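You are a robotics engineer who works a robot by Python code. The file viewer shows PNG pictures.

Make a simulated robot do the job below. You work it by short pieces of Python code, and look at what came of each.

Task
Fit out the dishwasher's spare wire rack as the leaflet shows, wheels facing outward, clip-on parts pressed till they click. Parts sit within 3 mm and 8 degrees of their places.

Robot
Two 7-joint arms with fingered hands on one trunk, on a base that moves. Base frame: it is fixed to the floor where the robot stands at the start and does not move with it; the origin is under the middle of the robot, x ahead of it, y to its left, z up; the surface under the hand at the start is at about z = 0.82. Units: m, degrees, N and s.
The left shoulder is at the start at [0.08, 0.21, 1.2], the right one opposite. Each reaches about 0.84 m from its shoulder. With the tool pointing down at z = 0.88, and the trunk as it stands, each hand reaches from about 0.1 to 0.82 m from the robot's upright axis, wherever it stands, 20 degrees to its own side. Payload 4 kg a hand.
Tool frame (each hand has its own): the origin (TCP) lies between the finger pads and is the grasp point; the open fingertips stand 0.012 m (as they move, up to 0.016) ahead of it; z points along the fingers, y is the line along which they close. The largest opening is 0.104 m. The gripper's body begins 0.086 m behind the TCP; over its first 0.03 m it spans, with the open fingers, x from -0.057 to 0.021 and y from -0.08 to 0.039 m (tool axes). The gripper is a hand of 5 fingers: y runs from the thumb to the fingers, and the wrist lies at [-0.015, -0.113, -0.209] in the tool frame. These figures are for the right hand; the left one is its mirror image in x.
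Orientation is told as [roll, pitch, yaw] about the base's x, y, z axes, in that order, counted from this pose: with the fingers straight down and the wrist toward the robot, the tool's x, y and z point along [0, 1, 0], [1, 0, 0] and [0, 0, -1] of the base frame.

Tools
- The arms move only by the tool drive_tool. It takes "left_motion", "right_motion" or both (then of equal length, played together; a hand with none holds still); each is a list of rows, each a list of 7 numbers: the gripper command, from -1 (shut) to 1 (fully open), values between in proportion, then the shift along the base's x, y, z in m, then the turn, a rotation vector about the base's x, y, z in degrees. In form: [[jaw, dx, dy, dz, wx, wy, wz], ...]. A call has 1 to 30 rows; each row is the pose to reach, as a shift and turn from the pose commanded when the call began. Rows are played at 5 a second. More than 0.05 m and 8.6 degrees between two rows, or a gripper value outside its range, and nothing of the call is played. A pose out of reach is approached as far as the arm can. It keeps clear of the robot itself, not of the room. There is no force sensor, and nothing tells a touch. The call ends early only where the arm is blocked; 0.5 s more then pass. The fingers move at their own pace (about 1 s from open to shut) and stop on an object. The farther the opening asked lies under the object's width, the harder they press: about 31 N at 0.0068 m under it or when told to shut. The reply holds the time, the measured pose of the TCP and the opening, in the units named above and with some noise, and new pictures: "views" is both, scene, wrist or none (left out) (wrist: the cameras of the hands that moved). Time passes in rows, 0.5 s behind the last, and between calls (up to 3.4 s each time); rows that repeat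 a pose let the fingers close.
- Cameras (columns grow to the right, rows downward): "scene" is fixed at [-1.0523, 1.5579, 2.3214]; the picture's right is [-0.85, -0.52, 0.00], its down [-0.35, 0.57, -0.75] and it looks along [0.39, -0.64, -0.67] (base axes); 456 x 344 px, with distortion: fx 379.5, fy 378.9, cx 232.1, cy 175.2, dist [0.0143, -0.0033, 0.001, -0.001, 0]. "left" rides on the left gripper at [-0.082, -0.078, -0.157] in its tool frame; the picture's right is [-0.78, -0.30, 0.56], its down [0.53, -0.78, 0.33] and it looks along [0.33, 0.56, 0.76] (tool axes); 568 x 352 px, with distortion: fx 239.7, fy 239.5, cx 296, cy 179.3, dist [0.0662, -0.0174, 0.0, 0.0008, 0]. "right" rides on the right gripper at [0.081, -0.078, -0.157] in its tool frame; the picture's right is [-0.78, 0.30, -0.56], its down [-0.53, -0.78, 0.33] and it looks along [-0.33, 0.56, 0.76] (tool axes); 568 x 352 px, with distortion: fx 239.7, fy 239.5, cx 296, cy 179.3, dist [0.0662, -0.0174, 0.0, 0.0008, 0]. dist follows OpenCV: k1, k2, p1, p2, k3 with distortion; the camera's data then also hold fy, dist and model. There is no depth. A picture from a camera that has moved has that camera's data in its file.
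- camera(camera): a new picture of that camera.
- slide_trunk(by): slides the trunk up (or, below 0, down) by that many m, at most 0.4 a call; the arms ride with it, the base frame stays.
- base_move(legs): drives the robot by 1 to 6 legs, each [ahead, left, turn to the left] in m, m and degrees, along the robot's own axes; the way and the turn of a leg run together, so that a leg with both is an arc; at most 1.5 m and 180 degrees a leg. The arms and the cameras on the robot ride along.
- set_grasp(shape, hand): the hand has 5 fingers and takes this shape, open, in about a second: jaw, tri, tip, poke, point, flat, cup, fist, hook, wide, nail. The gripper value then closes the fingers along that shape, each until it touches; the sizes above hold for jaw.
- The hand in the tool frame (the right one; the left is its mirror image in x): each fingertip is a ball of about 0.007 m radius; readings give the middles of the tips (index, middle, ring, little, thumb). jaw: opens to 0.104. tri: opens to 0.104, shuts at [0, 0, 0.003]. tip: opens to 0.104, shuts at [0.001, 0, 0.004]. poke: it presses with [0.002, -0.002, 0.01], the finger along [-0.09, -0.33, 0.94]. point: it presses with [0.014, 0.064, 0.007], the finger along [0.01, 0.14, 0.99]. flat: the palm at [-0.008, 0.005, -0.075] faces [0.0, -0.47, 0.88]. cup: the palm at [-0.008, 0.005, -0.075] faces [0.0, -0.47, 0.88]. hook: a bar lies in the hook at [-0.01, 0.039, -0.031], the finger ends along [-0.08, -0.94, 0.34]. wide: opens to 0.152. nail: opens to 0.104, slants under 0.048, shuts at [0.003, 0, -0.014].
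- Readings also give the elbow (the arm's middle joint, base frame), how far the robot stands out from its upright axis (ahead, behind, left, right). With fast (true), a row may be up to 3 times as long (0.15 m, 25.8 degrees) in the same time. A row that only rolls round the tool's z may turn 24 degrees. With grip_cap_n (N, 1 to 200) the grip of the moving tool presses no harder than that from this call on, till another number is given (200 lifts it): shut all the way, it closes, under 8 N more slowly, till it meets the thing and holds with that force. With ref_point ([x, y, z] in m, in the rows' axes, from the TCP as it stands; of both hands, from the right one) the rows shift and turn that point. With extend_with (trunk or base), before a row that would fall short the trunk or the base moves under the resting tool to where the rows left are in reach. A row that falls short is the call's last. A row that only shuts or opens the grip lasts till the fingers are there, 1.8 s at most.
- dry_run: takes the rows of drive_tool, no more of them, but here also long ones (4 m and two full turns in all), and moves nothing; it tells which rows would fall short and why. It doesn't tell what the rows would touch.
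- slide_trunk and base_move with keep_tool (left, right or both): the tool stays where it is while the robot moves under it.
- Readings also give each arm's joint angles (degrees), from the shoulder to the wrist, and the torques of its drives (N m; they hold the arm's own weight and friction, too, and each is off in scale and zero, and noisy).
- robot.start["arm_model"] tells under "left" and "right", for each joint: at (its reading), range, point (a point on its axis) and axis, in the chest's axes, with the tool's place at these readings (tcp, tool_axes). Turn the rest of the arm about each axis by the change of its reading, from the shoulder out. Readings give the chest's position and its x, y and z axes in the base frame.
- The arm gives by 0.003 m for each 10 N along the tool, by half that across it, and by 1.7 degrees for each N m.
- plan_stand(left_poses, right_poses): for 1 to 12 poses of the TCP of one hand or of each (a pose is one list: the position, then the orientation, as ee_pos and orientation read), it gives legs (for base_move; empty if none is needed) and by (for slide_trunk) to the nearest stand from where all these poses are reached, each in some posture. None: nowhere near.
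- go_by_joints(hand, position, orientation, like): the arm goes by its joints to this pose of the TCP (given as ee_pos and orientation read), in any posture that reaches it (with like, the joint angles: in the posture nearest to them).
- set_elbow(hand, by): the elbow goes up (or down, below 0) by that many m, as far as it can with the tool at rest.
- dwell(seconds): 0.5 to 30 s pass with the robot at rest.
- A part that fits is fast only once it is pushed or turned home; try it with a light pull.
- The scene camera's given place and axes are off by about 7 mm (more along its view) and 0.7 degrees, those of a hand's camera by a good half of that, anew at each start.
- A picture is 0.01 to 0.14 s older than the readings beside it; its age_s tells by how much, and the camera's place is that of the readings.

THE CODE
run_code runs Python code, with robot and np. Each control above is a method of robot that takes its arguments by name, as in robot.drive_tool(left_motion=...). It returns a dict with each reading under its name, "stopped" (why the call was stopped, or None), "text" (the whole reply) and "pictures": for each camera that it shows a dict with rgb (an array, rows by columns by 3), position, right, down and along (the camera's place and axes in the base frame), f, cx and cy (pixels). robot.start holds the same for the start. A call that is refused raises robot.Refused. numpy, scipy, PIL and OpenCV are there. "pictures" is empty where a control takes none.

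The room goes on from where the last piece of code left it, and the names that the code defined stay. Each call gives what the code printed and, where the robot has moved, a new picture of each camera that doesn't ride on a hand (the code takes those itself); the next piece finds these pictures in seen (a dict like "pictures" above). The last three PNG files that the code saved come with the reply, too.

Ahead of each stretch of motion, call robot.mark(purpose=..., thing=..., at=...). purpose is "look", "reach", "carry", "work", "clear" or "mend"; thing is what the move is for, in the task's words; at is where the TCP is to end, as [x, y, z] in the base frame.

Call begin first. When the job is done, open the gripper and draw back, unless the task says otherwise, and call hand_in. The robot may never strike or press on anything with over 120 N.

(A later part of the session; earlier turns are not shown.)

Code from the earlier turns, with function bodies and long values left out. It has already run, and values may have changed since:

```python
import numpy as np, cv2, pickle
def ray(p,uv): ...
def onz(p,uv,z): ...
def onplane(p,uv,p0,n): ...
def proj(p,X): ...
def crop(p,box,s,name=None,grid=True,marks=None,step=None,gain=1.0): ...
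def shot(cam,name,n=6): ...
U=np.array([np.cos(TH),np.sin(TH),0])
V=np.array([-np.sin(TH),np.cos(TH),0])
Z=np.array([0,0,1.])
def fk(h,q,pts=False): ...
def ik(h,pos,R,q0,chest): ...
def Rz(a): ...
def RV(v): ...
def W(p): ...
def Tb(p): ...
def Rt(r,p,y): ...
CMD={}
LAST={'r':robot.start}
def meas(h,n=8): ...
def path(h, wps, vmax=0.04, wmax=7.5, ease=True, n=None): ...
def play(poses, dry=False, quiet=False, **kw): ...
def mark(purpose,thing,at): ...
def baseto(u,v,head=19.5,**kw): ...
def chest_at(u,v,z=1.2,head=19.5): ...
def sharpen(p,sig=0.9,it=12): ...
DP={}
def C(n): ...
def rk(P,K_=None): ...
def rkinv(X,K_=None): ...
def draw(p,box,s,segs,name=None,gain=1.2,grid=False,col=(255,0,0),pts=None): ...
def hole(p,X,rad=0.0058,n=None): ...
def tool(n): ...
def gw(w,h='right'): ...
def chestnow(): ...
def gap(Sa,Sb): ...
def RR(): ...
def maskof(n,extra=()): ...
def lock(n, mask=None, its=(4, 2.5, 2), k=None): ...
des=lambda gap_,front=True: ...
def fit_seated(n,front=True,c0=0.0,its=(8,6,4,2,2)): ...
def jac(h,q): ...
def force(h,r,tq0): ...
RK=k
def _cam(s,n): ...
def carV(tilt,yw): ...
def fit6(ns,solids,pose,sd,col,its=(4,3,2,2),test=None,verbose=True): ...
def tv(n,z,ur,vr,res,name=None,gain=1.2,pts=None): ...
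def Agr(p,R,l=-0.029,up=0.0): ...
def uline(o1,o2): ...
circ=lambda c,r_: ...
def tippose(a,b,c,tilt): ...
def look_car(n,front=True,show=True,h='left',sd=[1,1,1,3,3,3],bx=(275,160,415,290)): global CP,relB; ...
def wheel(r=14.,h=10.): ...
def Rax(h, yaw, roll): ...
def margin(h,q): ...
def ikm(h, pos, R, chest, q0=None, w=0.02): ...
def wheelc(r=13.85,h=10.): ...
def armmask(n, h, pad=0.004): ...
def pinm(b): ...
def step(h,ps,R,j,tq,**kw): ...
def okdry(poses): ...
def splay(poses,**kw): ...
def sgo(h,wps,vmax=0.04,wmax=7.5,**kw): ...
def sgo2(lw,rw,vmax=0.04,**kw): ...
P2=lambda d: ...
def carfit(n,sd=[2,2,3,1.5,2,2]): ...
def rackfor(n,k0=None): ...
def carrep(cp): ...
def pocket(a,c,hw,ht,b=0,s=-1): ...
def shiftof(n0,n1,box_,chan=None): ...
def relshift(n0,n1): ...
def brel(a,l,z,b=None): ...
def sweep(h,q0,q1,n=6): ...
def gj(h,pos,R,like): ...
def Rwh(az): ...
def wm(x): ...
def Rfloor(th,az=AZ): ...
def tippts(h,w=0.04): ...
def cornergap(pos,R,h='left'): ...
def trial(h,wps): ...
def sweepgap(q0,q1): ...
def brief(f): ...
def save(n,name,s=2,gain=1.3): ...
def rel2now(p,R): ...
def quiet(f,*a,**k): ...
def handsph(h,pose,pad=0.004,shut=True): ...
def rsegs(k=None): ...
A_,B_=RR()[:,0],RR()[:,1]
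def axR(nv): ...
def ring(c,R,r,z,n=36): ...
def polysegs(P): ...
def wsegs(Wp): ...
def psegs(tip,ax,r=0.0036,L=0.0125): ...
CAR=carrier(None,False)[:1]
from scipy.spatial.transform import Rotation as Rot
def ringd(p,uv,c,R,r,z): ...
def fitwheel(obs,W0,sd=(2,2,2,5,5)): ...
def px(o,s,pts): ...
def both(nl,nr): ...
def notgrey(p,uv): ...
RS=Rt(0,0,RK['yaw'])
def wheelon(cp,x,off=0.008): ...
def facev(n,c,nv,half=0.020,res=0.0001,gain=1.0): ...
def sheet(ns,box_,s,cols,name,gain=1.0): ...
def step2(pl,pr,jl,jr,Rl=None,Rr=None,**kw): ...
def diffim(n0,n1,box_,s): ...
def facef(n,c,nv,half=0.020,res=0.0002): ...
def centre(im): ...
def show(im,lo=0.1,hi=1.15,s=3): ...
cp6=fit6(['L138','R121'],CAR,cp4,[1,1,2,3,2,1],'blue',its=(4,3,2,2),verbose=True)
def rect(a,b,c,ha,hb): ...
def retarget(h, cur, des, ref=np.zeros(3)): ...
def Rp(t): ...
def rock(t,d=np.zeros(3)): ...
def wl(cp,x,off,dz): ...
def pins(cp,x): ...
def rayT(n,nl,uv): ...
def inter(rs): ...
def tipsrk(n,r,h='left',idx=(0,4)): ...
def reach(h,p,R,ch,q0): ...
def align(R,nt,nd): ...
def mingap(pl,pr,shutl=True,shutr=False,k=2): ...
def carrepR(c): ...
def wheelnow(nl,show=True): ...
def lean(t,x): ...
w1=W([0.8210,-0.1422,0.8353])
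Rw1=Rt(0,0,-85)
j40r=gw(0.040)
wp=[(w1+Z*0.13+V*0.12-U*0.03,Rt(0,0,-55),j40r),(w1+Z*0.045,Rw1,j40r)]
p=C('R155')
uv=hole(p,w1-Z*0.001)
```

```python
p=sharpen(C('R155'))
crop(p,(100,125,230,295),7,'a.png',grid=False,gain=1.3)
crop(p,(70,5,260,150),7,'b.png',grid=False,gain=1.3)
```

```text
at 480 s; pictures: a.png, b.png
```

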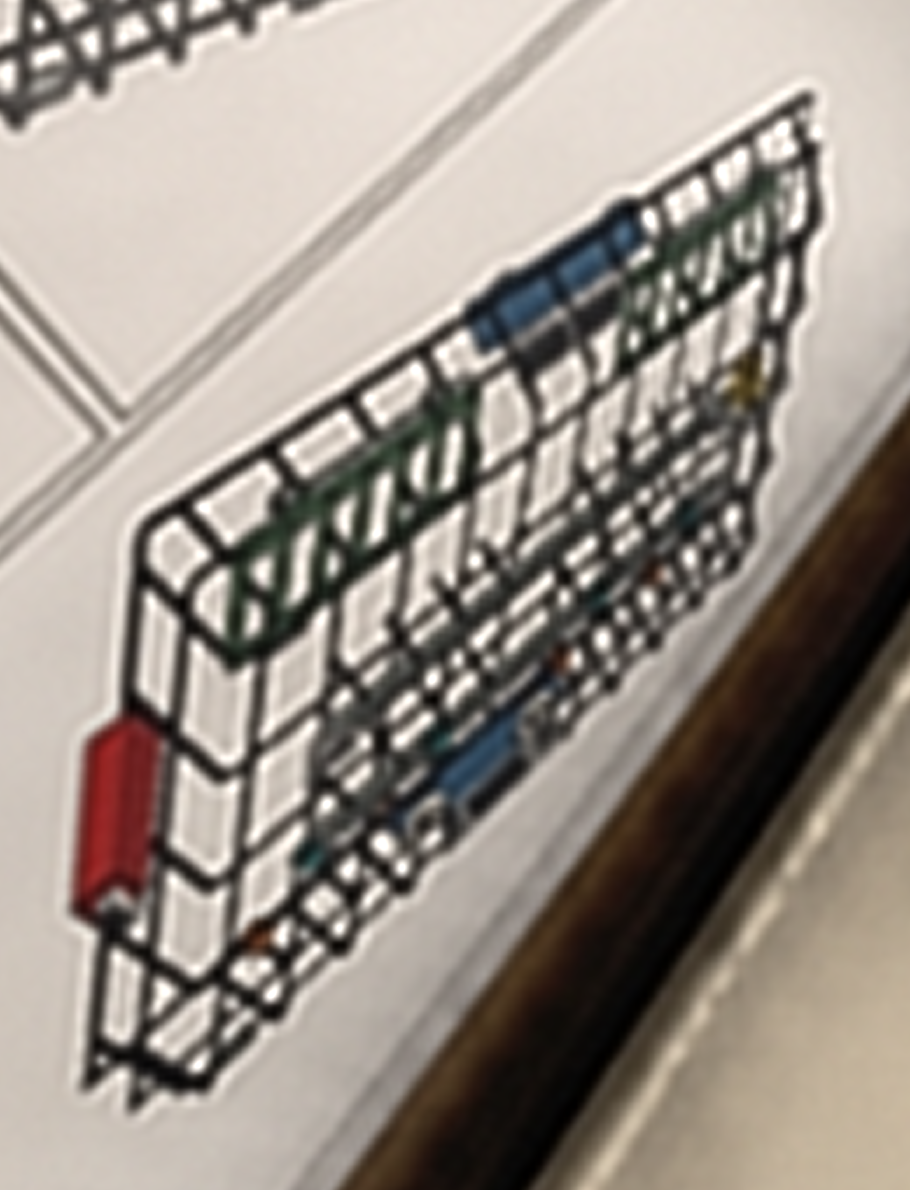

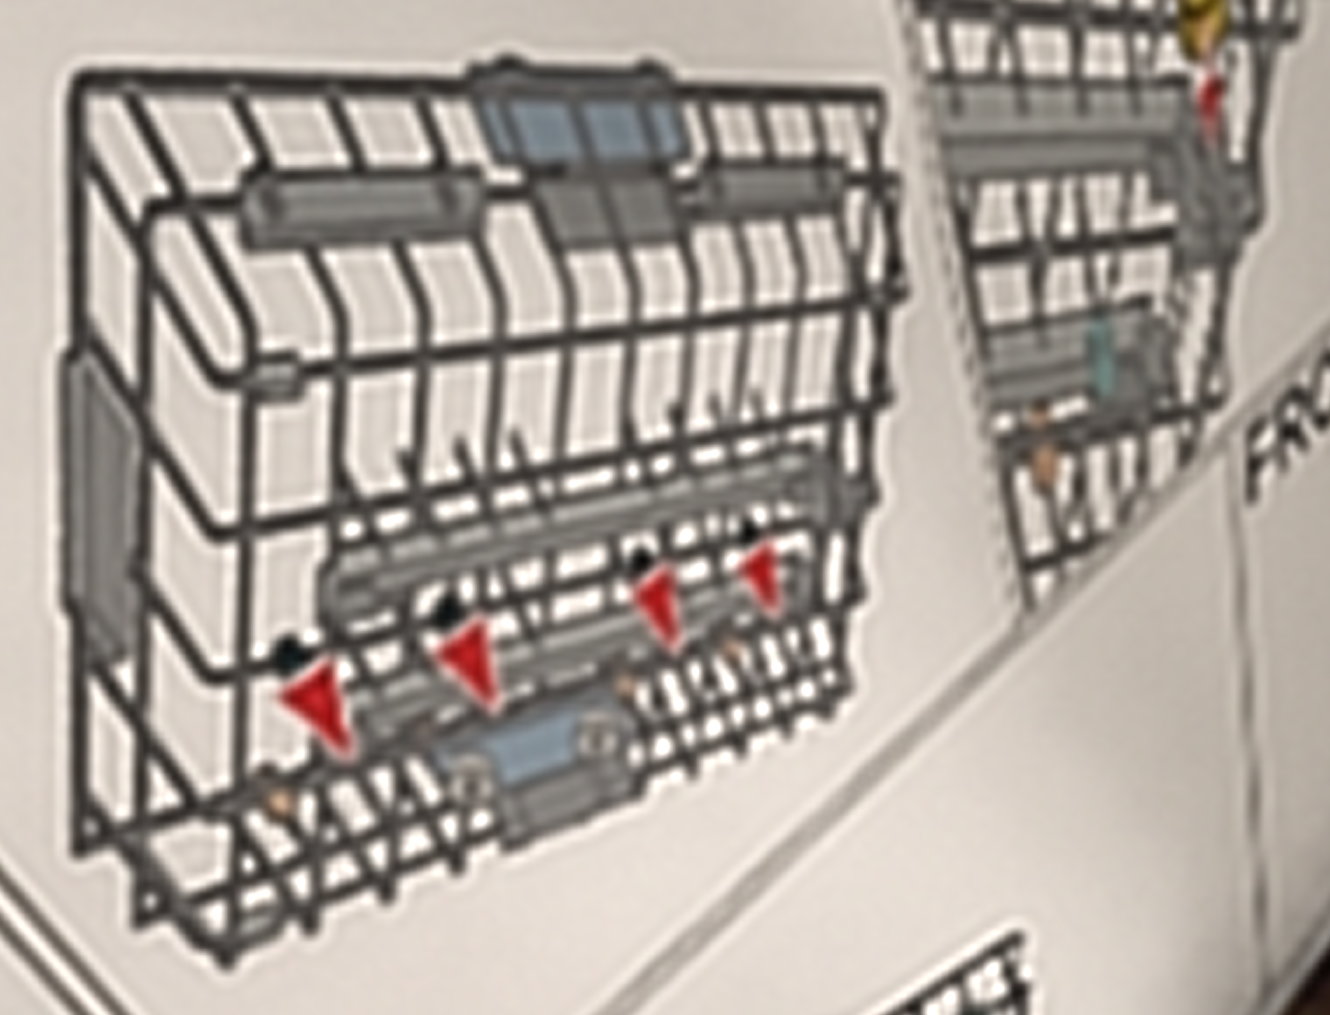

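```python
pg=W([0.8200,-0.1408,0.8352])
tqR=LAST['r']['right_joint torques']
r=play({'right':[(pg+Z*z,Rw1,j40r) for z in(0.032,0.016,0.005,0.0)]},quiet=True)
print((Tb(meas('right')[0])*1e3).round(1),force('right',r,tqR))
shot('right','R156'); DP['R156']=np.zeros(6); p=C('R156'); uv=hole(p,w1-Z*0.001); tp,tR=tool('R156'); X=onz(p,uv,0.8343); print(Tb(X),(tR.T@(X-tp)*1e3).round(1))
crop(sharpen(p),(255,190,345,280),8,'b.png',grid=False,gain=1.3)
```

```text
[ 821.1 -142.7  836.8] [ 0.6 -0.6  0.7]
[ 0.82083128 -0.14161742  0.8343    ] [-0.1 -1.1  2.5]
at 481 s; pictures: scene, b.png
```

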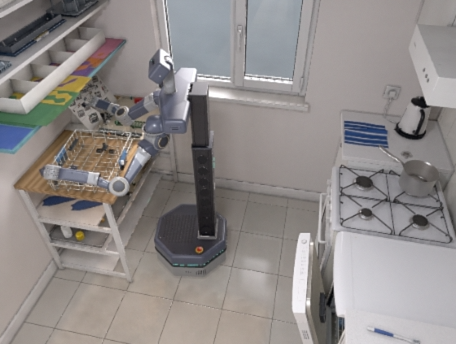

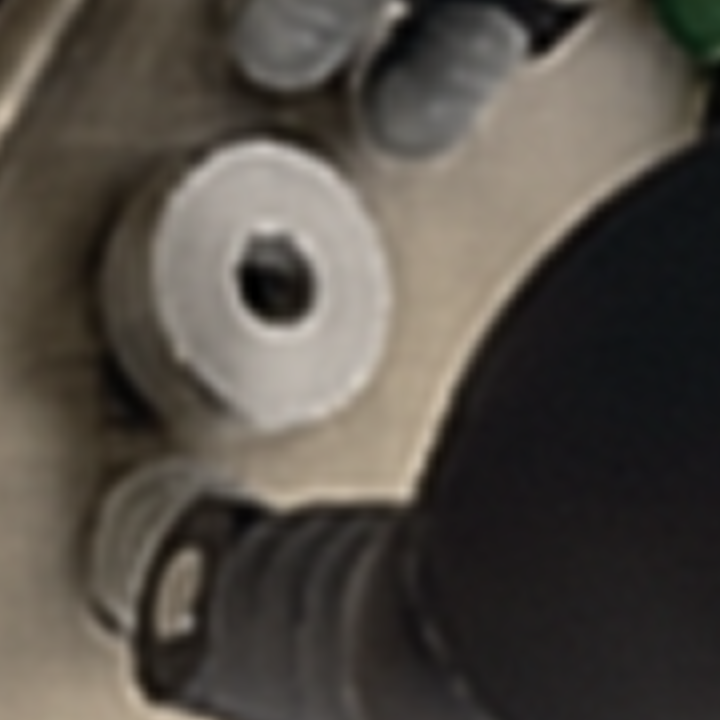

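```python
pg2=pg-Z*0.0022+V*0.0008; jcr=gw(0.012)
r=play({'right':[(pg2,Rw1,gw(0.034)),(pg2,Rw1,jcr),(pg2,Rw1,jcr),(pg2,Rw1,jcr)]},quiet=True,grip_cap_n=12)
print((Tb(meas('right')[0])*1e3).round(1),force('right',r,tqR),r['right_grip_width'],r['right_fingertips'])
shot('right','R157')
r=play({'right':[(pg2+Z*z,Rw1,jcr) for z in(0.004,0.012,0.03,0.045)]},quiet=True); print(r['right_grip_width'],r['right_fingertips'])
shot('right','R158'); DP['R158']=np.zeros(6)
tp,tR=tool('R158'); relR=(np.array([0,0,0.0055]),np.diag([1,-1,-1.0]))
draw(sharpen(C('R158')),(260,190,335,265),11,wsegs((tp+tR@relR[0],tR@relR[1])),'b.png',gain=1.3)
```

```text
[ 821.3 -141.9  836.3] [ 0.8 -1.3  5.8] 0.0256 [[0.0074, 0.0205, 0.0041], [-0.0086, 0.0201, 0.0033], [-0.0251, -0.007, -0.0627], [-0.0361, -0.0074, -0.0683], [0.0011, -0.0157, 0.0025]]
0.0256 [[0.0074, 0.0205, 0.0041], [-0.0086, 0.0201, 0.0033], [-0.0245, -0.0045, -0.0665], [-0.0374, -0.0056, -0.0699], [-0.0004, -0.0155, 0.0027]]
at 484 s; pictures: scene, b.png
```

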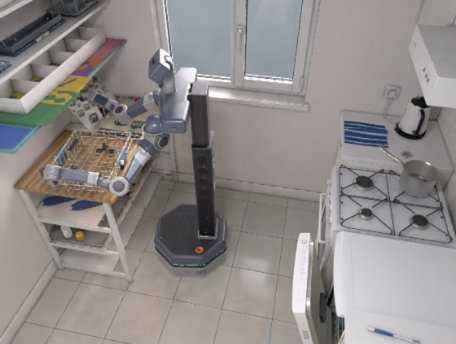

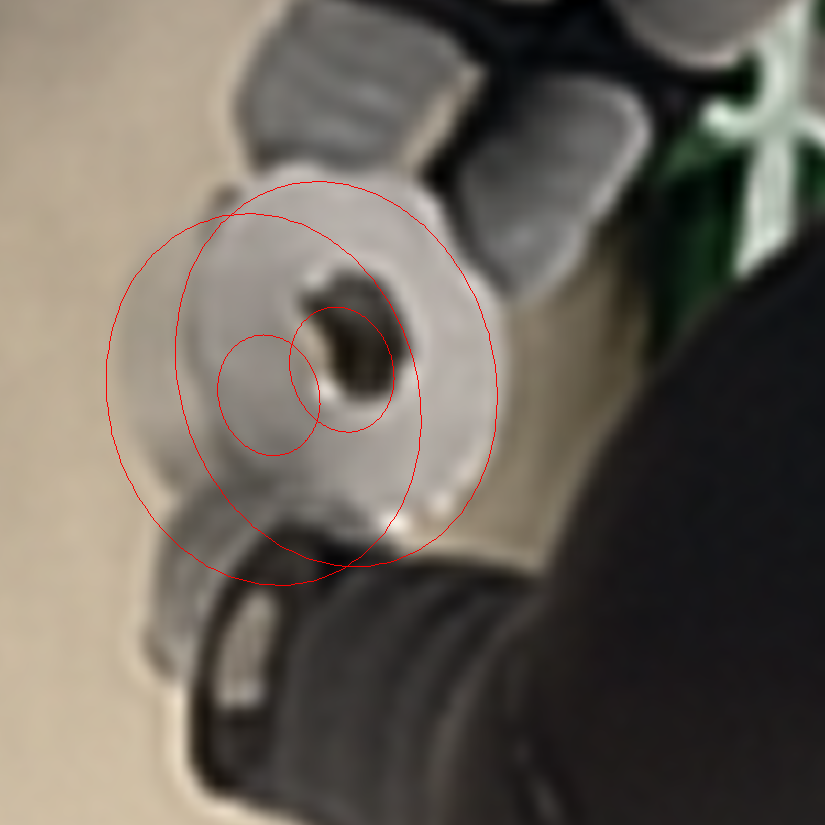

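```python
obs=[('R158',u,0.01385,0.005) for u in px((260,190),11,[(197,300),(225,205),(310,163),(430,195),(505,330),(490,450),(440,505),(225,430)])]
obs+=[('R158',u,0.0045,0.005) for u in px((260,190),11,[(300,320),(345,270),(408,345),(365,402),(318,385)])]
obs+=[('R158',u,0.01385,-0.005) for u in px((260,190),11,[(115,370),(135,270),(150,465)])]
Wf=fitwheel(obs,(tp+tR@np.array([0,0.002,0.0055]),tR@relR[1]),sd=(1.2,1.2,1.0,4,4)); relR=(tR.T@(Wf[0]-tp),tR.T@Wf[1]); print((relR[0]*1e3).round(1),relR[1][:,2].round(3))
pc=CMD['right'][0]
mark('carry','wheel',rk([-0.24,-0.04,0.089]))
r=sgo2([(CMD['left'][0]-U*0.02,Rt(0,0,10),gw(0.030,'left'))],[(W([0.78,-0.15,0.965]),Rt(0,0,-50),jcr)],vmax=0.03,quiet=True)
r=baseto(-0.10,0.21,head=19.5)
RH=Rax('right',RK['yaw'],90); print(np.round(RR().T@RH,2))
pH=rk([-0.245,-0.0395,0.089])-RH@relR[0]
pB2=rk([-0.1765,0.100,0.111])
print(trial('right',[(W([0.43,0.0,0.95]),RV(B_*-45)@RS,jcr),(pH,RH,jcr)]),trial('left',[(pB2+Z*0.04,RS,gw(0.03,'left'))]))
```

```text
[ 0.26 -0.38  0.12  1.07 -1.17] [-0.4  0.1 -0.8  0.   0.3  0.  -0.5 -0.4  0.3  0.6  0.3  0.2  0.5  0.5
 -0.   0.1]
[0.1 2.5 5.4] [-0.02   0.019 -1.   ]
t 488.5 stopped None base [-0.1623, 0.1708, 19.6] chest [-0.1566, 0.1715, 1.2022]
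  left uvz [0.5146 0.5205 0.9784] ori [-0.1 -0.2 -0.1] err [ 1.3 -1.   2. ] [-0.1 -0.1 -0.1] w 0.0302 elb [0.141 0.644 1.069] 
    q [50.8, 65.5, -62.2, 82.3, 47.7, -75.9, 18.6] tq [-2.29, 15.4, 4.8, 1.6, -0.31, 0.65, 0.01]
  right uvz [ 0.4562 -0.2397  0.966 ] ori [ -0.1  -0.1 -60.3] err [ 1.3 -3.4  1.1] [0.1 0.1 0. ] w 0.0256 elb [0.255 0.123 1.14 ] 
    q [-19.9, 78.6, 82.4, 82.0, -77.2, -58.6, -0.6] tq [0.79, 13.83, -7.68, 0.71, -0.16, 0.52, 0.23]
[[ 0.  0.  1.]
 [ 1. -0. -0.]
 [ 0.  1. -0.]]
every row is in reach every row is in reach
at 489 s; pictures: scene
```

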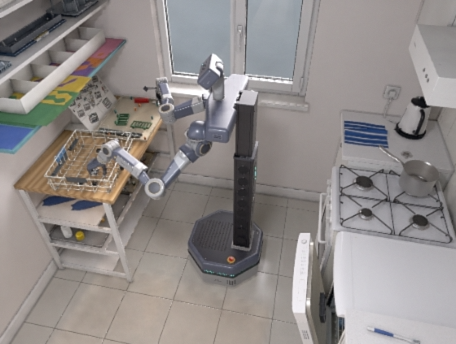

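```python
j30=gw(0.030,'left')
pr=path('right',[(W([0.42,0.02,0.95]),RV(B_*-45)@RS,jcr),(pH,RH,jcr)],0.04,7.5)
pl=path('left',[(pB2+Z*0.03,RS,j30),(pB2,RS,j30)],0.015)
print(mingap(pl,pr,False,False,3))
r=splay({'left':pl,'right':pr})
both('L178','R159'); save('L178','a.png',gain=1.0); save('R159','b.png',gain=1.0)
```

```text
[0.272 0.243 0.241 0.24  0.187 0.109 0.092]
t 492.6 stopped None base [-0.1623, 0.1709, 19.6] chest [-0.1583, 0.1722, 1.2022]
  left uvz [0.4979 0.3891 0.9333] ori [-0.3  0.   6.8] err [ 0.8 -0.7  1.9] [-0.3 -0.  -0.2] w 0.0302 elb [0.176 0.588 1.041] 
    q [36.6, 59.6, -69.2, 89.0, 30.5, -81.5, 46.4] tq [-1.88, 14.25, 4.9, 2.73, -0.69, 0.33, 0.05]
  right uvz [0.4424 0.2406 0.9069] ori [ 94.8 -89.8 -88. ] err [ 1.5 -1.7 -0.1] [ 0.2  0.  -0.2] w 0.0253 elb [0.028 0.233 1.012] 
    q [-75.2, 48.5, 125.9, 54.1, 106.0, -85.8, -172.5] tq [0.15, 11.87, -4.71, 1.63, -0.1, -0.88, 0.25]
lock R159 175 med 0.21 [ 0.5 -0.  -2.5] [-0.09  0.14  0.12]
lock L178 566 med 0.1 [-0.   1.  -0.9] [-0.01 -0.13 -0.04]
at 493 s; pictures: scene, a.png, b.png
```

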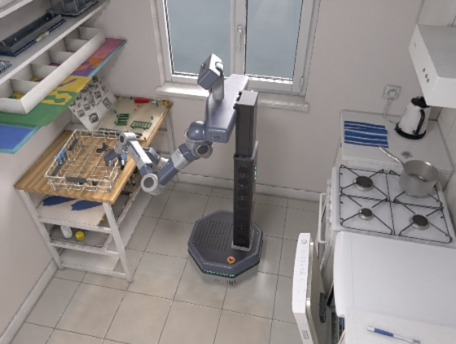

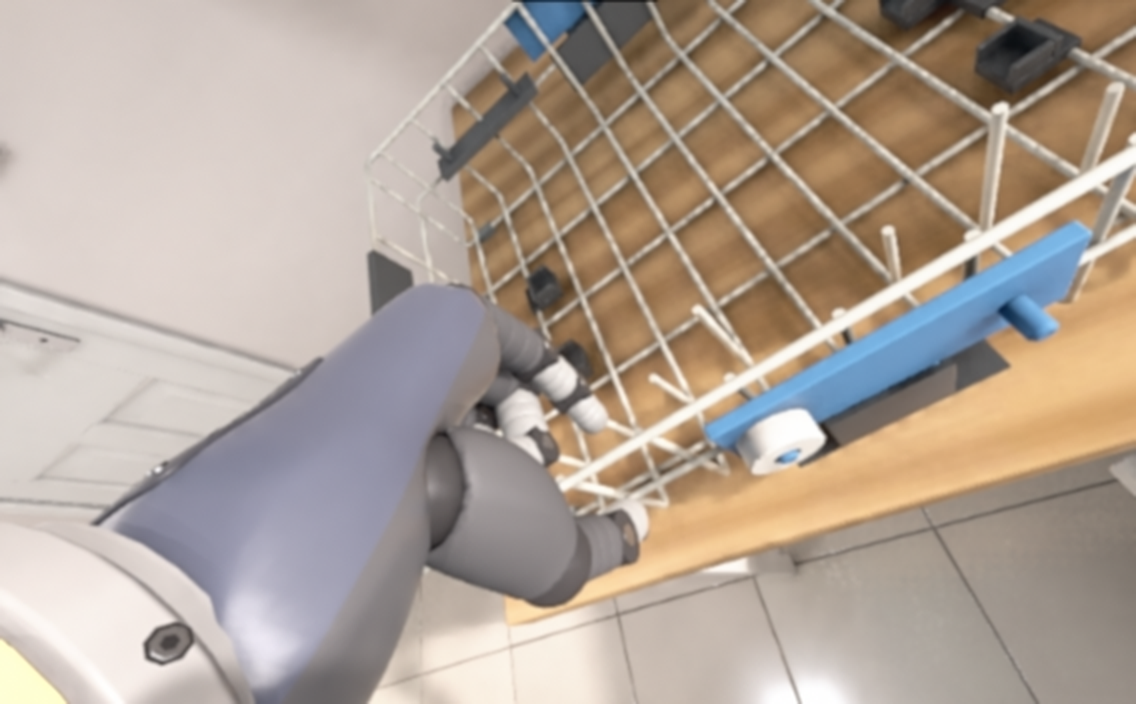

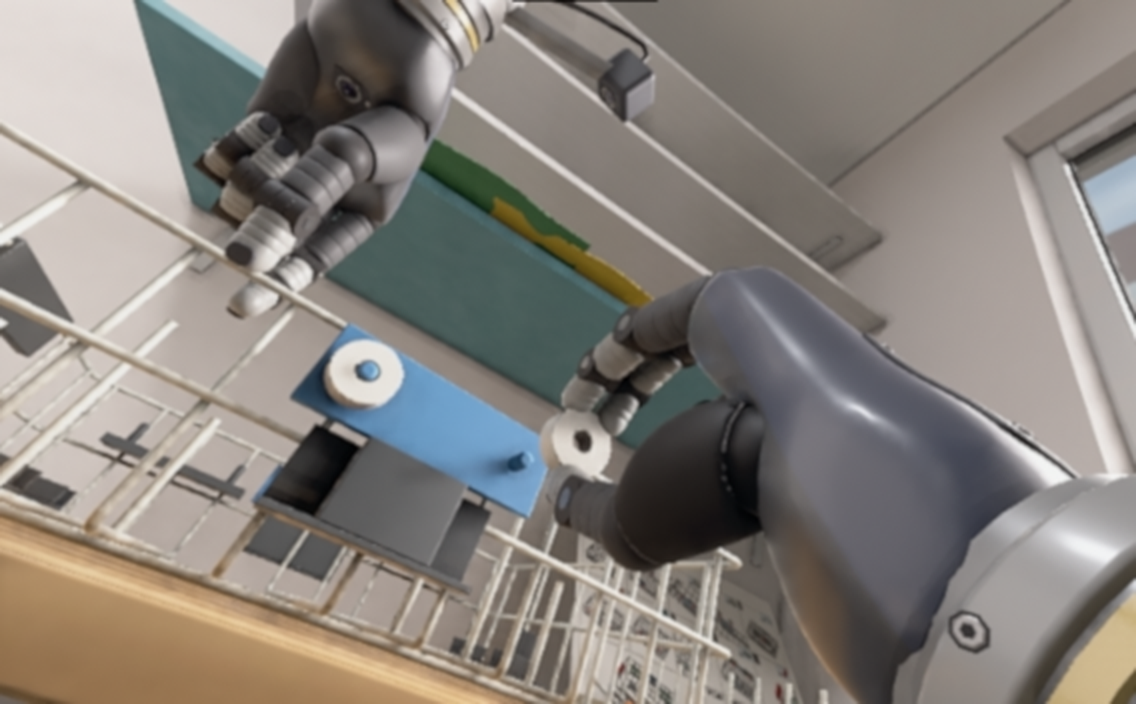

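```python
cf=fit6(['L178','R159'],CAR,cp6,[1.5,1.5,2,3,2,1.5],'blue',its=(4,3,2,2),verbose=True); carrepR(cf)
ptip=cf[0]+cf[1]@np.array([0.040,0,0.0152]); pax=cf[1][:,2]; print('pin',(rkinv(ptip)*1e3).round(1))
def wheelR(n,show=True):
    tp,tR=tool(n); Wp=(tp+tR@relR[0],tR@relR[1]); d=Wp[0]-Wp[1][:,2]*0.005-ptip
    if show: print('wheel',(rkinv(Wp[0])*1e3).round(1),(RR().T@Wp[1][:,2]).round(3),'far hole - pin tip',(RR().T@d*1e3).round(1))
    return Wp,d
Wp,d=wheelR('R159')
draw(sharpen(C('R159')),(235,190,325,265),10,wsegs(Wp)+psegs(ptip,pax),'a.png',gain=1.0)
draw(sharpen(C('L178')),(470,100,560,190),8,psegs(ptip,pax),'b.png',gain=1.0)
```

```text
n [268, 197] med 0.22 x [ 0.16  1.09  0.74  1.42 -0.99  1.78] sd [0.07 0.06 0.04 0.1  0.06 0.1 ]
ctr [-185.4    0.8   89.3] normal [-1.     0.005 -0.013] x [-0.005 -1.     0.015]
pin [-200.8  -39.2   89.7]
wheel [-244.9  -40.8   87.6] [-1.    -0.019  0.02 ] far hole - pin tip [-39.1  -1.5  -2.2]
at 493 s; pictures: a.png, b.png
```

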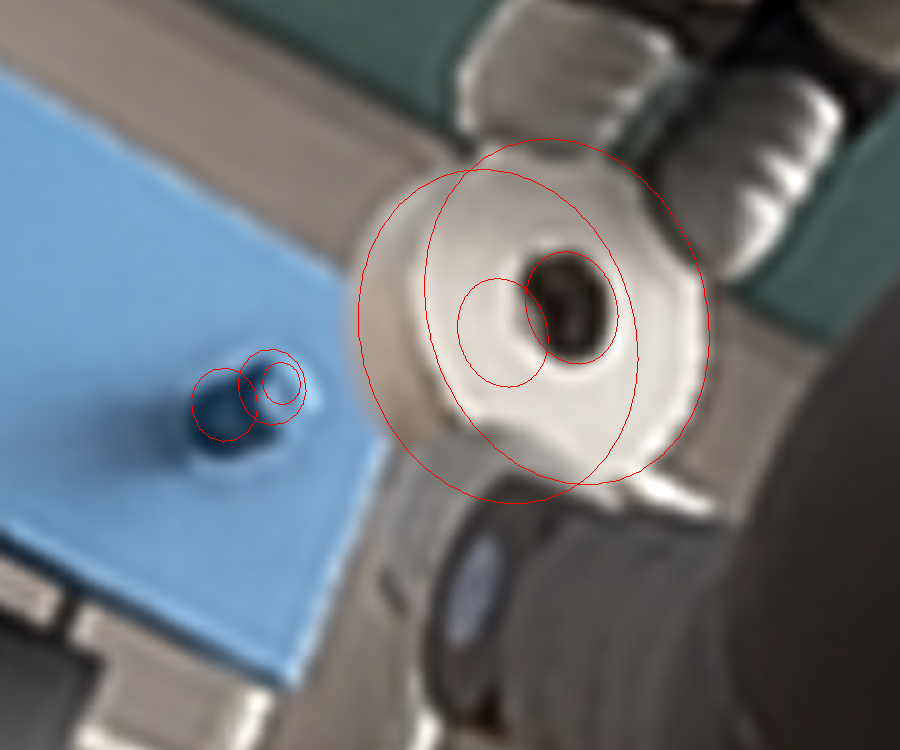

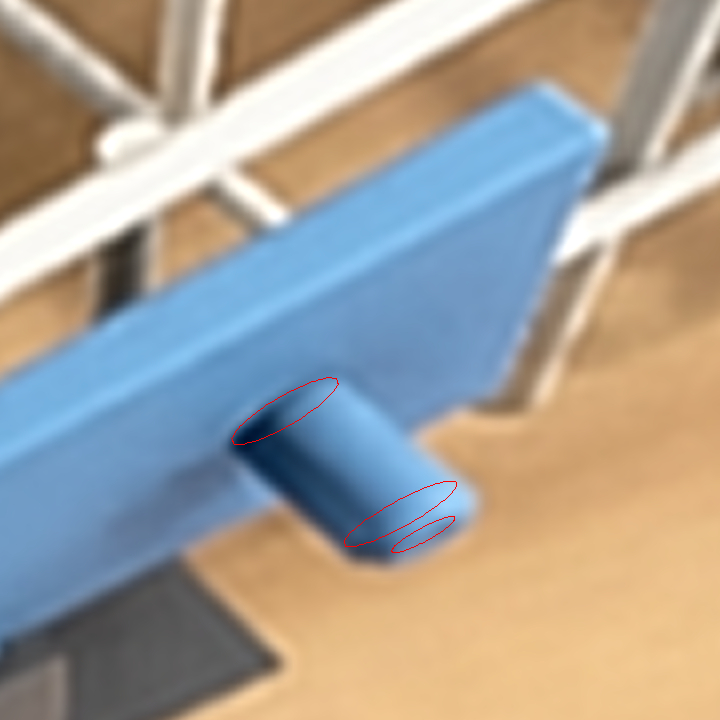

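```python
def tri2(obs):
    rs=[(C(n)['position'],ray(C(n),np.array(uv))) for n,uv in obs]; X=inter(rs)
    return X,[np.round(proj(C(n),X)-np.array(uv),2) for n,uv in obs]
X,e=tri2([('R159',px((235,190),10,[(290,398)])[0]),('L178',px((470,100),8,[(428,540)])[0])]); print((rkinv(X)*1e3).round(1),e)
ptip=X
p=C('R159'); tp,tR=tool('R159')
Xh=onplane(p,np.array(px((235,190),10,[(564,307)])[0]),Wp[0]+Wp[1][:,2]*0.005,Wp[1][:,2]); dh=Xh-(Wp[0]+Wp[1][:,2]*0.005); print((tR.T@dh*1e3).round(2))
relR=(relR[0]+0.7*tR.T@dh,relR[1]); Wp,d=wheelR('R159')
Rw=align(Wp[1],np.array([0,0,1.0]),pax)
p1,R1r=retarget('right',Wp,(ptip+pax*0.009,Rw))
tqL=LAST['r']['left_joint torques']
pr=path('right',[(p1,R1r,jcr)],0.012); pl=[(pB2-Z*0.001,RS,-1)]*len(pr)
okdry({'right':pr})
r=play({'left':pl[:3]},quiet=True,grip_cap_n=25)
r=play({'right':pr},quiet=True,grip_cap_n=12); tqR=r['right_joint torques']
print((force('left',r,tqL)@Rz(RK['yaw'])).round(1),r['right_grip_width'])
both('L179','R160'); Wp,d=wheelR('R160')
draw(sharpen(C('R160')),(245,190,325,265),10,wsegs(Wp)+psegs(ptip,pax,r=0.004),'a.png',gain=1.0)
draw(sharpen(C('L179')),(470,100,568,220),7,wsegs(Wp)+psegs(ptip,pax,r=0.004),'b.png',gain=1.0)
```

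```text
[-201.2  -39.9   88.6] [array([-0.46, -0.08]), array([ 1.08, -0.2 ])]
[ 0.73 -0.38 -0.02]
wheel [-244.9  -40.3   87.3] [-1.    -0.019  0.02 ] far hole - pin tip [-38.8  -0.2  -1.3]
Traceback (most recent call last):
  File "code294", line 13, in <module>
    okdry({'right':pr})
    ~~~~~^^^^^^^^^^^^^^
  File "code125", line 4, in okdry
    if 'every row is in reach' not in t: raise RuntimeError(t[:700])
                                         ^^^^^^^^^^^^^^^^^^^^^^^^^^^
RuntimeError: right hand would fall short: row 2, 3, 4 (row 2: joint 7 at its end (1 is at the shoulder); short by 0.009 m and 1.0 degrees; another posture of the arm reaches the last pose; with extend_with the robot looks for a place from which the rows are in reach)
right fingertips at the last pose, as now bent (base frame): [[0.367, 0.399, 0.928], [0.373, 0.383, 0.927], [0.318, 0.339, 0.902], [0.32, 0.327, 0.9], [0.37, 0.391, 0.892]]
at 493 s; pictures: scene
```

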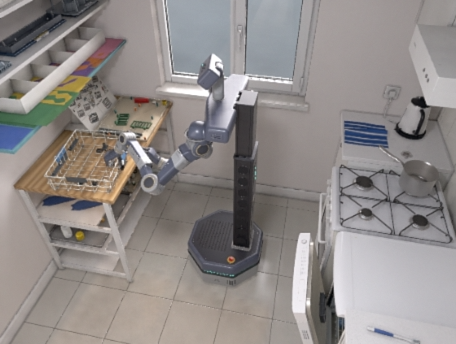

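```python
ch=chestnow(); q=np.array(LAST['r']['right_joint angles']); p0_,R0_=CMD['right']
def selfmotion(h,p,R,q,steps=14,sg=1,st=12):
    out=[]
    for i in range(steps):
        J=jac(h,q); n=np.linalg.svd(J if J.shape[0]==6 else J.T)[2][-1]
        if i==0: prev=n*sg*np.sign(n[2])
        if n@prev<0: n=-n
        prev=n; q,e,P=ik(h,p,R,q+n*st,ch); out.append((q.round(0),round(e,2),Tb(P[3]).round(2)))
    return out
for o in selfmotion('right',p0_,R0_,q,12,-1,15): print(o)
for ro in(60,75,105):
    R=Rax('right',RK['yaw'],ro); qq,e,P=ik('right',p0_,R,q,ch); print(ro,qq.round(0),round(e,2))
```

```text
Traceback (most recent call last):
  File "code295", line 10, in <module>
    for o in selfmotion('right',p0_,R0_,q,12,-1,15): print(o)
             ~~~~~~~~~~^^^^^^^^^^^^^^^^^^^^^^^^^^^^
  File "code295", line 8, in selfmotion
    prev=n; q,e,P=ik(h,p,R,q+n*st,ch); out.append((q.round(0),round(e,2),Tb(P[3]).round(2)))
                           ~^~~~~
ValueError: operands could not be broadcast together with shapes (7,) (3,)
at 493 s; pictures: none, as the robot has not moved
```

```python
def jac6(h,q):
    t0,R0=fk(h,q)[:2]; J=np.zeros((6,7))
    for i in range(7):
        dq=np.array(q,float); dq[i]+=0.1; t,R=fk(h,dq)[:2]
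        J[:3,i]=(t-t0)/np.radians(0.1); J[3:,i]=Rot.from_matrix(R@R0.T).as_rotvec()/np.radians(0.1)
    return J
def selfmotion(h,p,R,q,steps=14,sg=1,st=12):
    out=[]; q=np.array(q,float)
    for i in range(steps):
        n=np.linalg.svd(jac6(h,q))[2][-1]
        if i==0: prev=n*sg*np.sign(n[2])
        if n@prev<0: n=-n
        prev=n; q,e,P=ik(h,p,R,q+n*st,chestnow()); out.append((q.round(0),round(e,2),Tb(P[3]).round(2)))
    return out
for o in selfmotion('right',p0_,R0_,q,10,-1,18): print(o)
for ro in(60,75,105):
    R=Rax('right',RK['yaw'],ro); qq,e,P=ik('right',p0_,R,q,ch); print(ro,qq.round(0),round(e,2))
```

```text
(array([ -69.,   54.,  136.,   53.,   92.,  -92., -172.]), np.float64(0.16), array([0.06, 0.24, 1.04]))
(array([ -69.,   54.,  136.,   53.,   91.,  -93., -172.]), np.float64(0.14), array([0.06, 0.24, 1.04]))
(array([ -69.,   54.,  136.,   53.,   91.,  -93., -172.]), np.float64(0.14), array([0.06, 0.24, 1.04]))
(array([ -69.,   54.,  136.,   53.,   91.,  -93., -172.]), np.float64(0.14), array([0.06, 0.24, 1.04]))
(array([ -69.,   54.,  136.,   53.,   91.,  -93., -172.]), np.float64(0.14), array([0.06, 0.24, 1.04]))
(array([ -69.,   54.,  136.,   53.,   91.,  -93., -172.]), np.float64(0.14), array([0.06, 0.24, 1.04]))
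(array([ -69.,   54.,  136.,   53.,   91.,  -93., -172.]), np.float64(0.14), array([0.06, 0.24, 1.04]))
(array([ -69.,   54.,  136.,   53.,   91.,  -93., -172.]), np.float64(0.14), array([0.06, 0.24, 1.04]))
(array([ -69.,   54.,  136.,   53.,   91.,  -93., -172.]), np.float64(0.14), array([0.06, 0.24, 1.04]))
(array([ -69.,   54.,  136.,   53.,   91.,  -93., -172.]), np.float64(0.14), array([0.06, 0.24, 1.04]))
60 [ -73.   54.  131.   47.  115.  -86. -158.] 0.0
75 [ -74.   51.  128.   49.  111.  -87. -166.] 0.0
105 [ -74.   50.  129.   63.   90.  -86. -172.] 13.22
at 493 s; pictures: none, as the robot has not moved
```

```python
sgn=1 if np.linalg.norm(RV(A_*25)@RH-Rax('right',RK['yaw'],65))<0.01 else -1
Rw2=RV(-pax*25*sgn)@Rw
p1,R1r=retarget('right',Wp,(ptip+pax*0.009,Rw2))
pr=path('right',[(p1,R1r,jcr)],0.012,6); okdry({'right':pr})
r=play({'left':[(pB2-Z*0.001,RS,-1)]*3},quiet=True,grip_cap_n=25)
r=play({'right':pr},quiet=True,grip_cap_n=12); tqR=r['right_joint torques']
print(sgn,(force('left',r,tqL)@Rz(RK['yaw'])).round(1),r['right_grip_width'],r['right_joint angles'])
both('L179','R160'); Wp,d=wheelR('R160')
draw(sharpen(C('R160')),(245,190,325,265),10,wsegs(Wp)+psegs(ptip,pax,r=0.004),'a.png',gain=1.0)
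draw(sharpen(C('L179')),(470,100,568,220),7,wsegs(Wp)+psegs(ptip,pax,r=0.004),'b.png',gain=1.0)
```

```text
1 [ 2.5 -1.4 -7.3] 0.0234 [-65.4, 52.3, 126.4, 38.5, 112.5, -88.0, -165.5]
lock R160 112 med 0.28 [-6.1  0.8 -2.4] [ 0.11 -0.06  0.07]
lock L179 521 med 0.16 [ 1.   1.1 -4.1] [ 0.34 -0.41 -0.36]
wheel [-216.5  -40.8   88.8] [-1.     0.005 -0.016] far hole - pin tip [-10.3  -0.9   0.3]
at 496 s; pictures: scene, a.png, b.png
```

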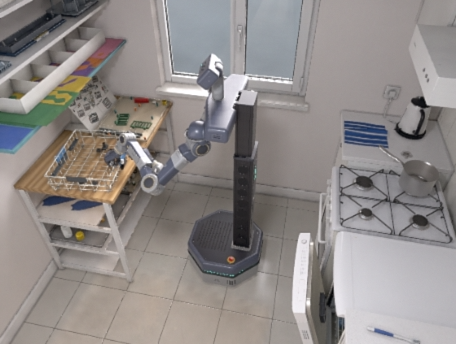

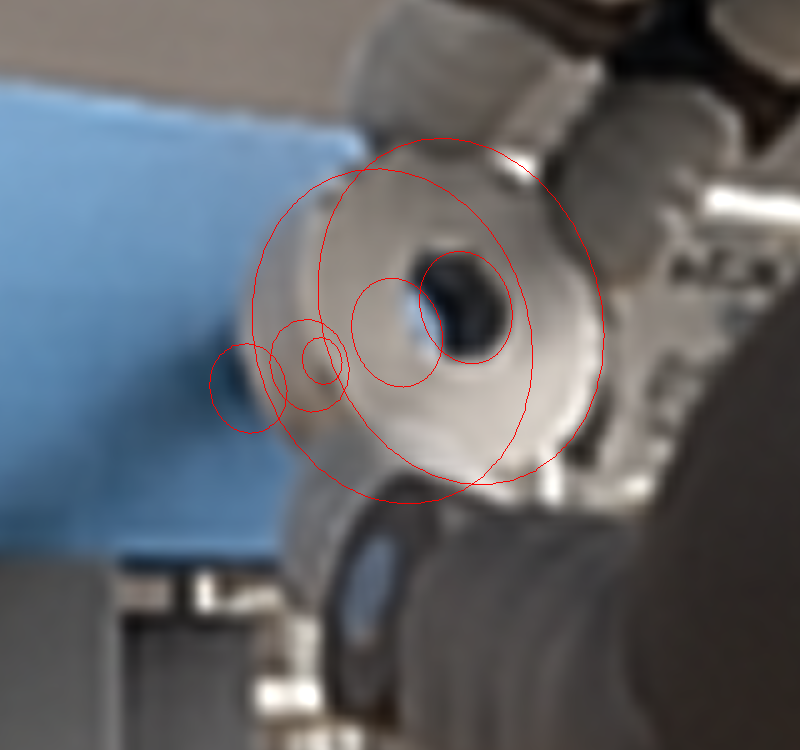

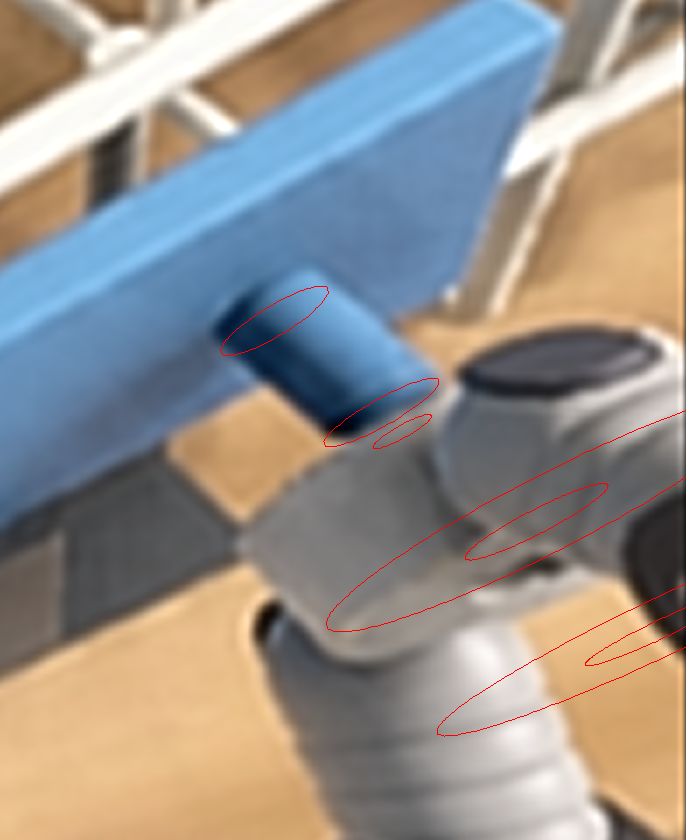

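```python
pBr=pB2-Z*0.007
r=step('left',[pB2-Z*0.004,pBr],RS,-1,tqL)
shot('left','L180');shot('right','R161'); DP['L180']=np.zeros(6); DP['R161']=DP['R159'].copy()
lock('L180',maskof('L180',handsph('right',tool('R161'))))
mR=maskof('R161',handsph('left',tool('L180'))); mR[200:,330:]=1
lock('R161',mR,its=(3,2,2))
cf=fit6(['L180','R161'],CAR,cf,[1.5,1.5,2,3,2,1.5],'blue',its=(4,3,2,2),verbose=True); carrepR(cf)
Wp,d=wheelR('R161')
draw(sharpen(C('R161')),(225,190,325,275),9,wsegs(Wp)+psegs(ptip,pax,r=0.004),'a.png',gain=1.0)
draw(sharpen(C('L180')),(470,100,568,220),7,wsegs(Wp)+psegs(ptip,pax,r=0.004),'b.png',gain=1.0)
```

```text
cmd [-176.5  100.   104. ] act [-178.    98.6  102. ] F [-2.5 -1.2 -6.2] w 0.0001 0.0001 None
lock L180 521 med 0.1 [ 2.4  2.4 -1.5] [ 0.15 -0.28 -0.34]
lock R161 135 med 0.14 [ 1.2  2.7 -2.1] [ 0.06 -0.17 -0.05]
n [273, 210] med 0.21 x [-0.05  0.39 -0.23 -0.   -0.12  0.24] sd [0.05 0.05 0.04 0.1  0.05 0.08]
ctr [-185.2    0.8   89.7] normal [-1.     0.007 -0.013] x [-0.008 -1.     0.02 ]
wheel [-209.4  -39.9   89.6] [-1.     0.007 -0.018] far hole - pin tip [-3.2 -0.1  1.1]
at 497 s; pictures: scene, a.png, b.png
```

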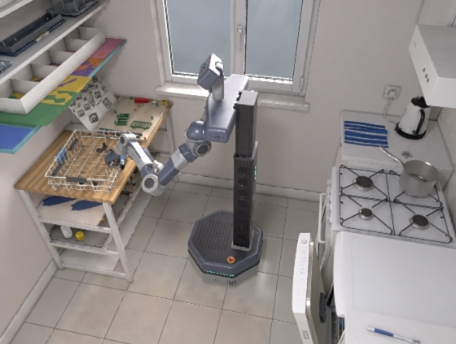

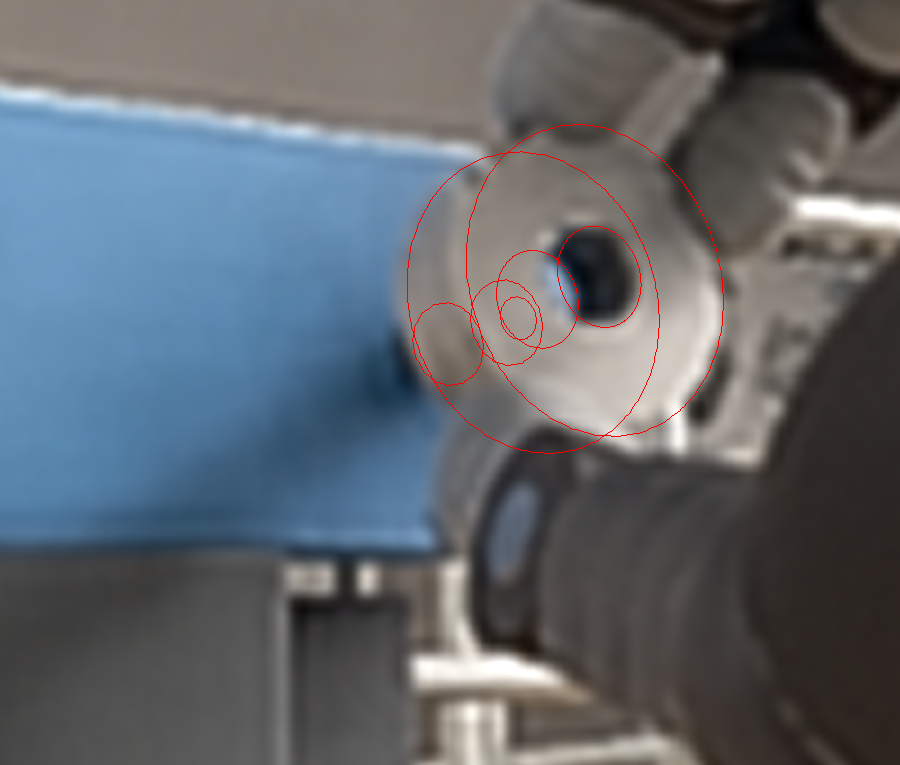

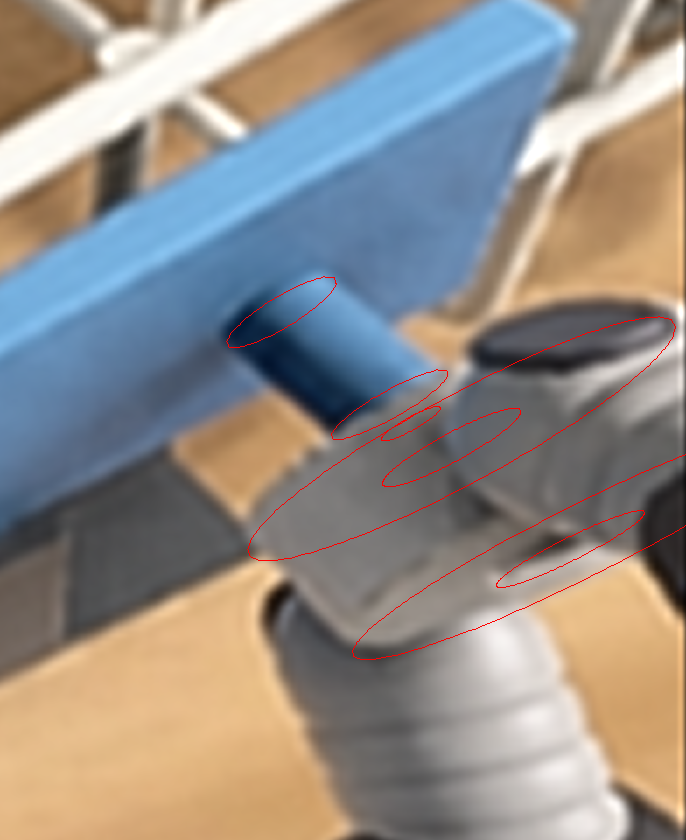

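```python
pBr=pB2-Z*0.028
r=step('left',[pB2-Z*0.013,pB2-Z*0.020,pB2-Z*0.025,pBr],RS,-1,tqL,grip_cap_n=12)
def both2(nl,nr):
    shot('left',nl);shot('right',nr); DP[nl]=np.zeros(6); DP[nr]=LASTDP.copy()
    lock(nl,maskof(nl,handsph('right',tool(nr))))
    mR=maskof(nr,handsph('left',tool(nl))); mR[200:,330:]=1
    lock(nr,mR,its=(3,2,2))
LASTDP=DP['R161']
both2('L181','R162')
cf=fit6(['L181','R162'],CAR,cf,[1.5,1.5,2,3,2,1.5],'blue',its=(4,3,2,2),verbose=True); carrepR(cf)
Wp,d=wheelR('R162')
draw(sharpen(C('R162')),(225,190,325,275),8,wsegs(Wp)+psegs(ptip,pax,r=0.004),'a.png',gain=1.0)
draw(sharpen(C('L181')),(470,70,568,200),6,wsegs(Wp)+psegs(ptip,pax,r=0.004),'b.png',gain=1.0)
```

```text
cmd [-176.5  100.    83. ] act [-176.1   99.2   82.8] F [-0.1  0.4  0.8] w 0.0001 0.0001 None
lock L181 486 med 0.1 [1.2 2.  0.1] [ 0.01 -0.18 -0.12]
lock R162 109 med 0.14 [ 1.3  1.7 -0.5] [-0.04  0.    0.06]
n [296, 217] med 0.21 x [-0.11 -0.17  0.16  0.03  0.06 -0.29] sd [0.05 0.05 0.03 0.09 0.05 0.08]
ctr [-185.4    0.9   89.5] normal [-1.     0.006 -0.014] x [-0.006 -1.     0.015]
wheel [-209.5  -40.8   91.1] [-1.     0.005 -0.015] far hole - pin tip [-3.3 -0.9  2.6]
at 499 s; pictures: scene, a.png, b.png
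```

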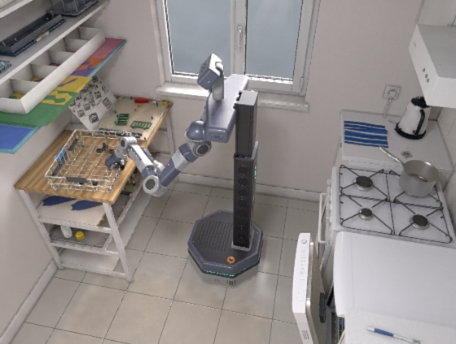

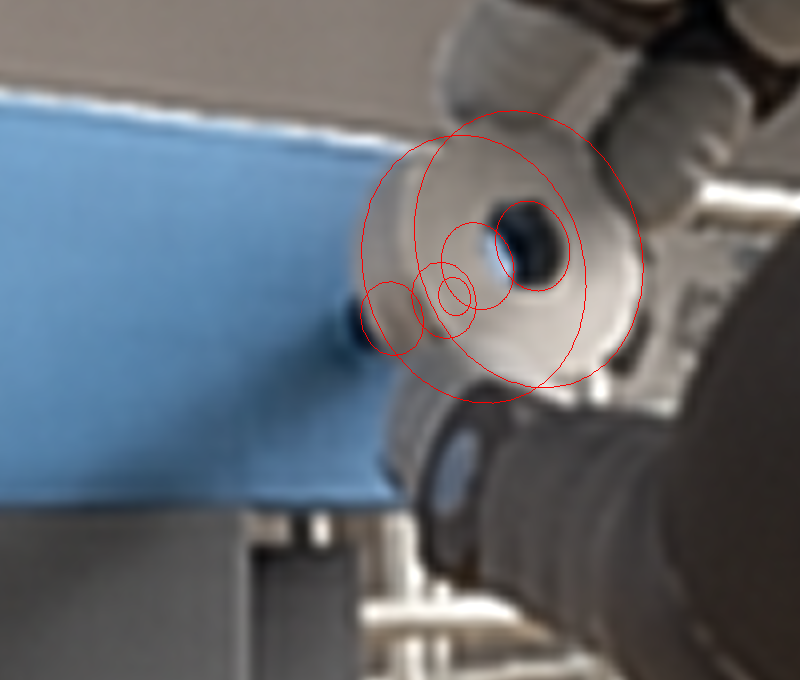

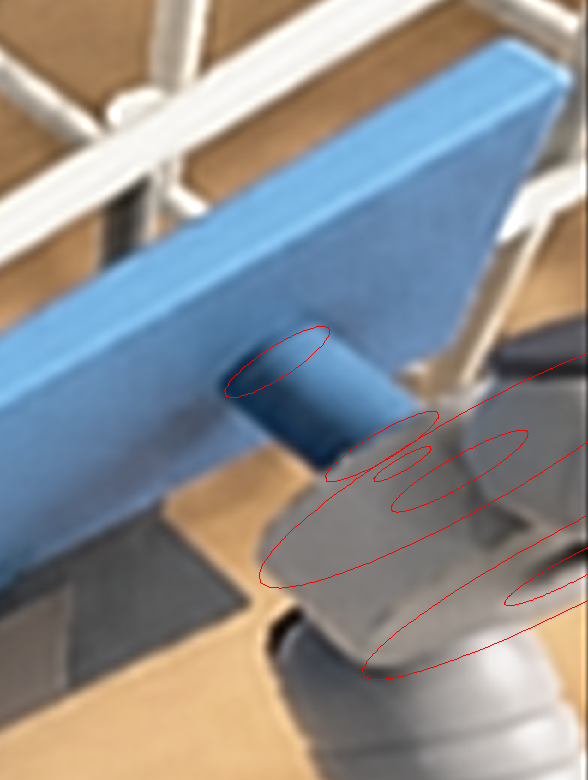

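```python
pBr=pB2-Z*0.047
pc,Rr_=CMD['right']; p2=pc+B_*0.0004-Z*0.0024
r=step2([pB2-Z*z for z in(0.033,0.038,0.043,0.047)],[pc+(p2-pc)*t for t in(0.3,0.6,1,1)],-1,jcr)
both2('L182','R163')
cf=fit6(['L182','R163'],CAR,cf,[1.5,1.5,2,3,2,1.5],'blue',its=(4,3,2,2),verbose=True); carrepR(cf)
Wp,d=wheelR('R163')
draw(sharpen(C('R163')),(225,190,325,275),8,wsegs(Wp)+psegs(ptip,pax,r=0.004),'a.png',gain=1.0)
crop(C('R163'),(0,100,300,352),3,'b.png',grid=False,gain=1.0)
```

```text
left cmd [-176.5  100.    64. ] act [-175.1   98.7   81.4] F [-1.   2.  29.3] w 0.0001 None
right cmd [-215.6  -38.4   85.5] act [-215.5  -38.9   87.3] F [ 0.7 -0.3  0.4] w 0.024 None
lock L182 458 med 0.09 [ 2.1  1.8 -1.1] [-0.   -0.15 -0.21]
lock R163 112 med 0.16 [ 0.3 -0.6  0.1] [-0.05  0.   -0.05]
n [299, 213] med 0.23 x [ 0.26 -0.04  0.07  0.04 -0.06  0.21] sd [0.05 0.05 0.03 0.09 0.05 0.08]
ctr [-185.4    0.7   89.5] normal [-1.     0.007 -0.014] x [-0.008 -1.     0.018]
wheel [-209.9  -40.1   89.9] [-1.     0.004 -0.017] far hole - pin tip [-3.7 -0.2  1.4]
at 504 s; pictures: scene, a.png, b.png
```

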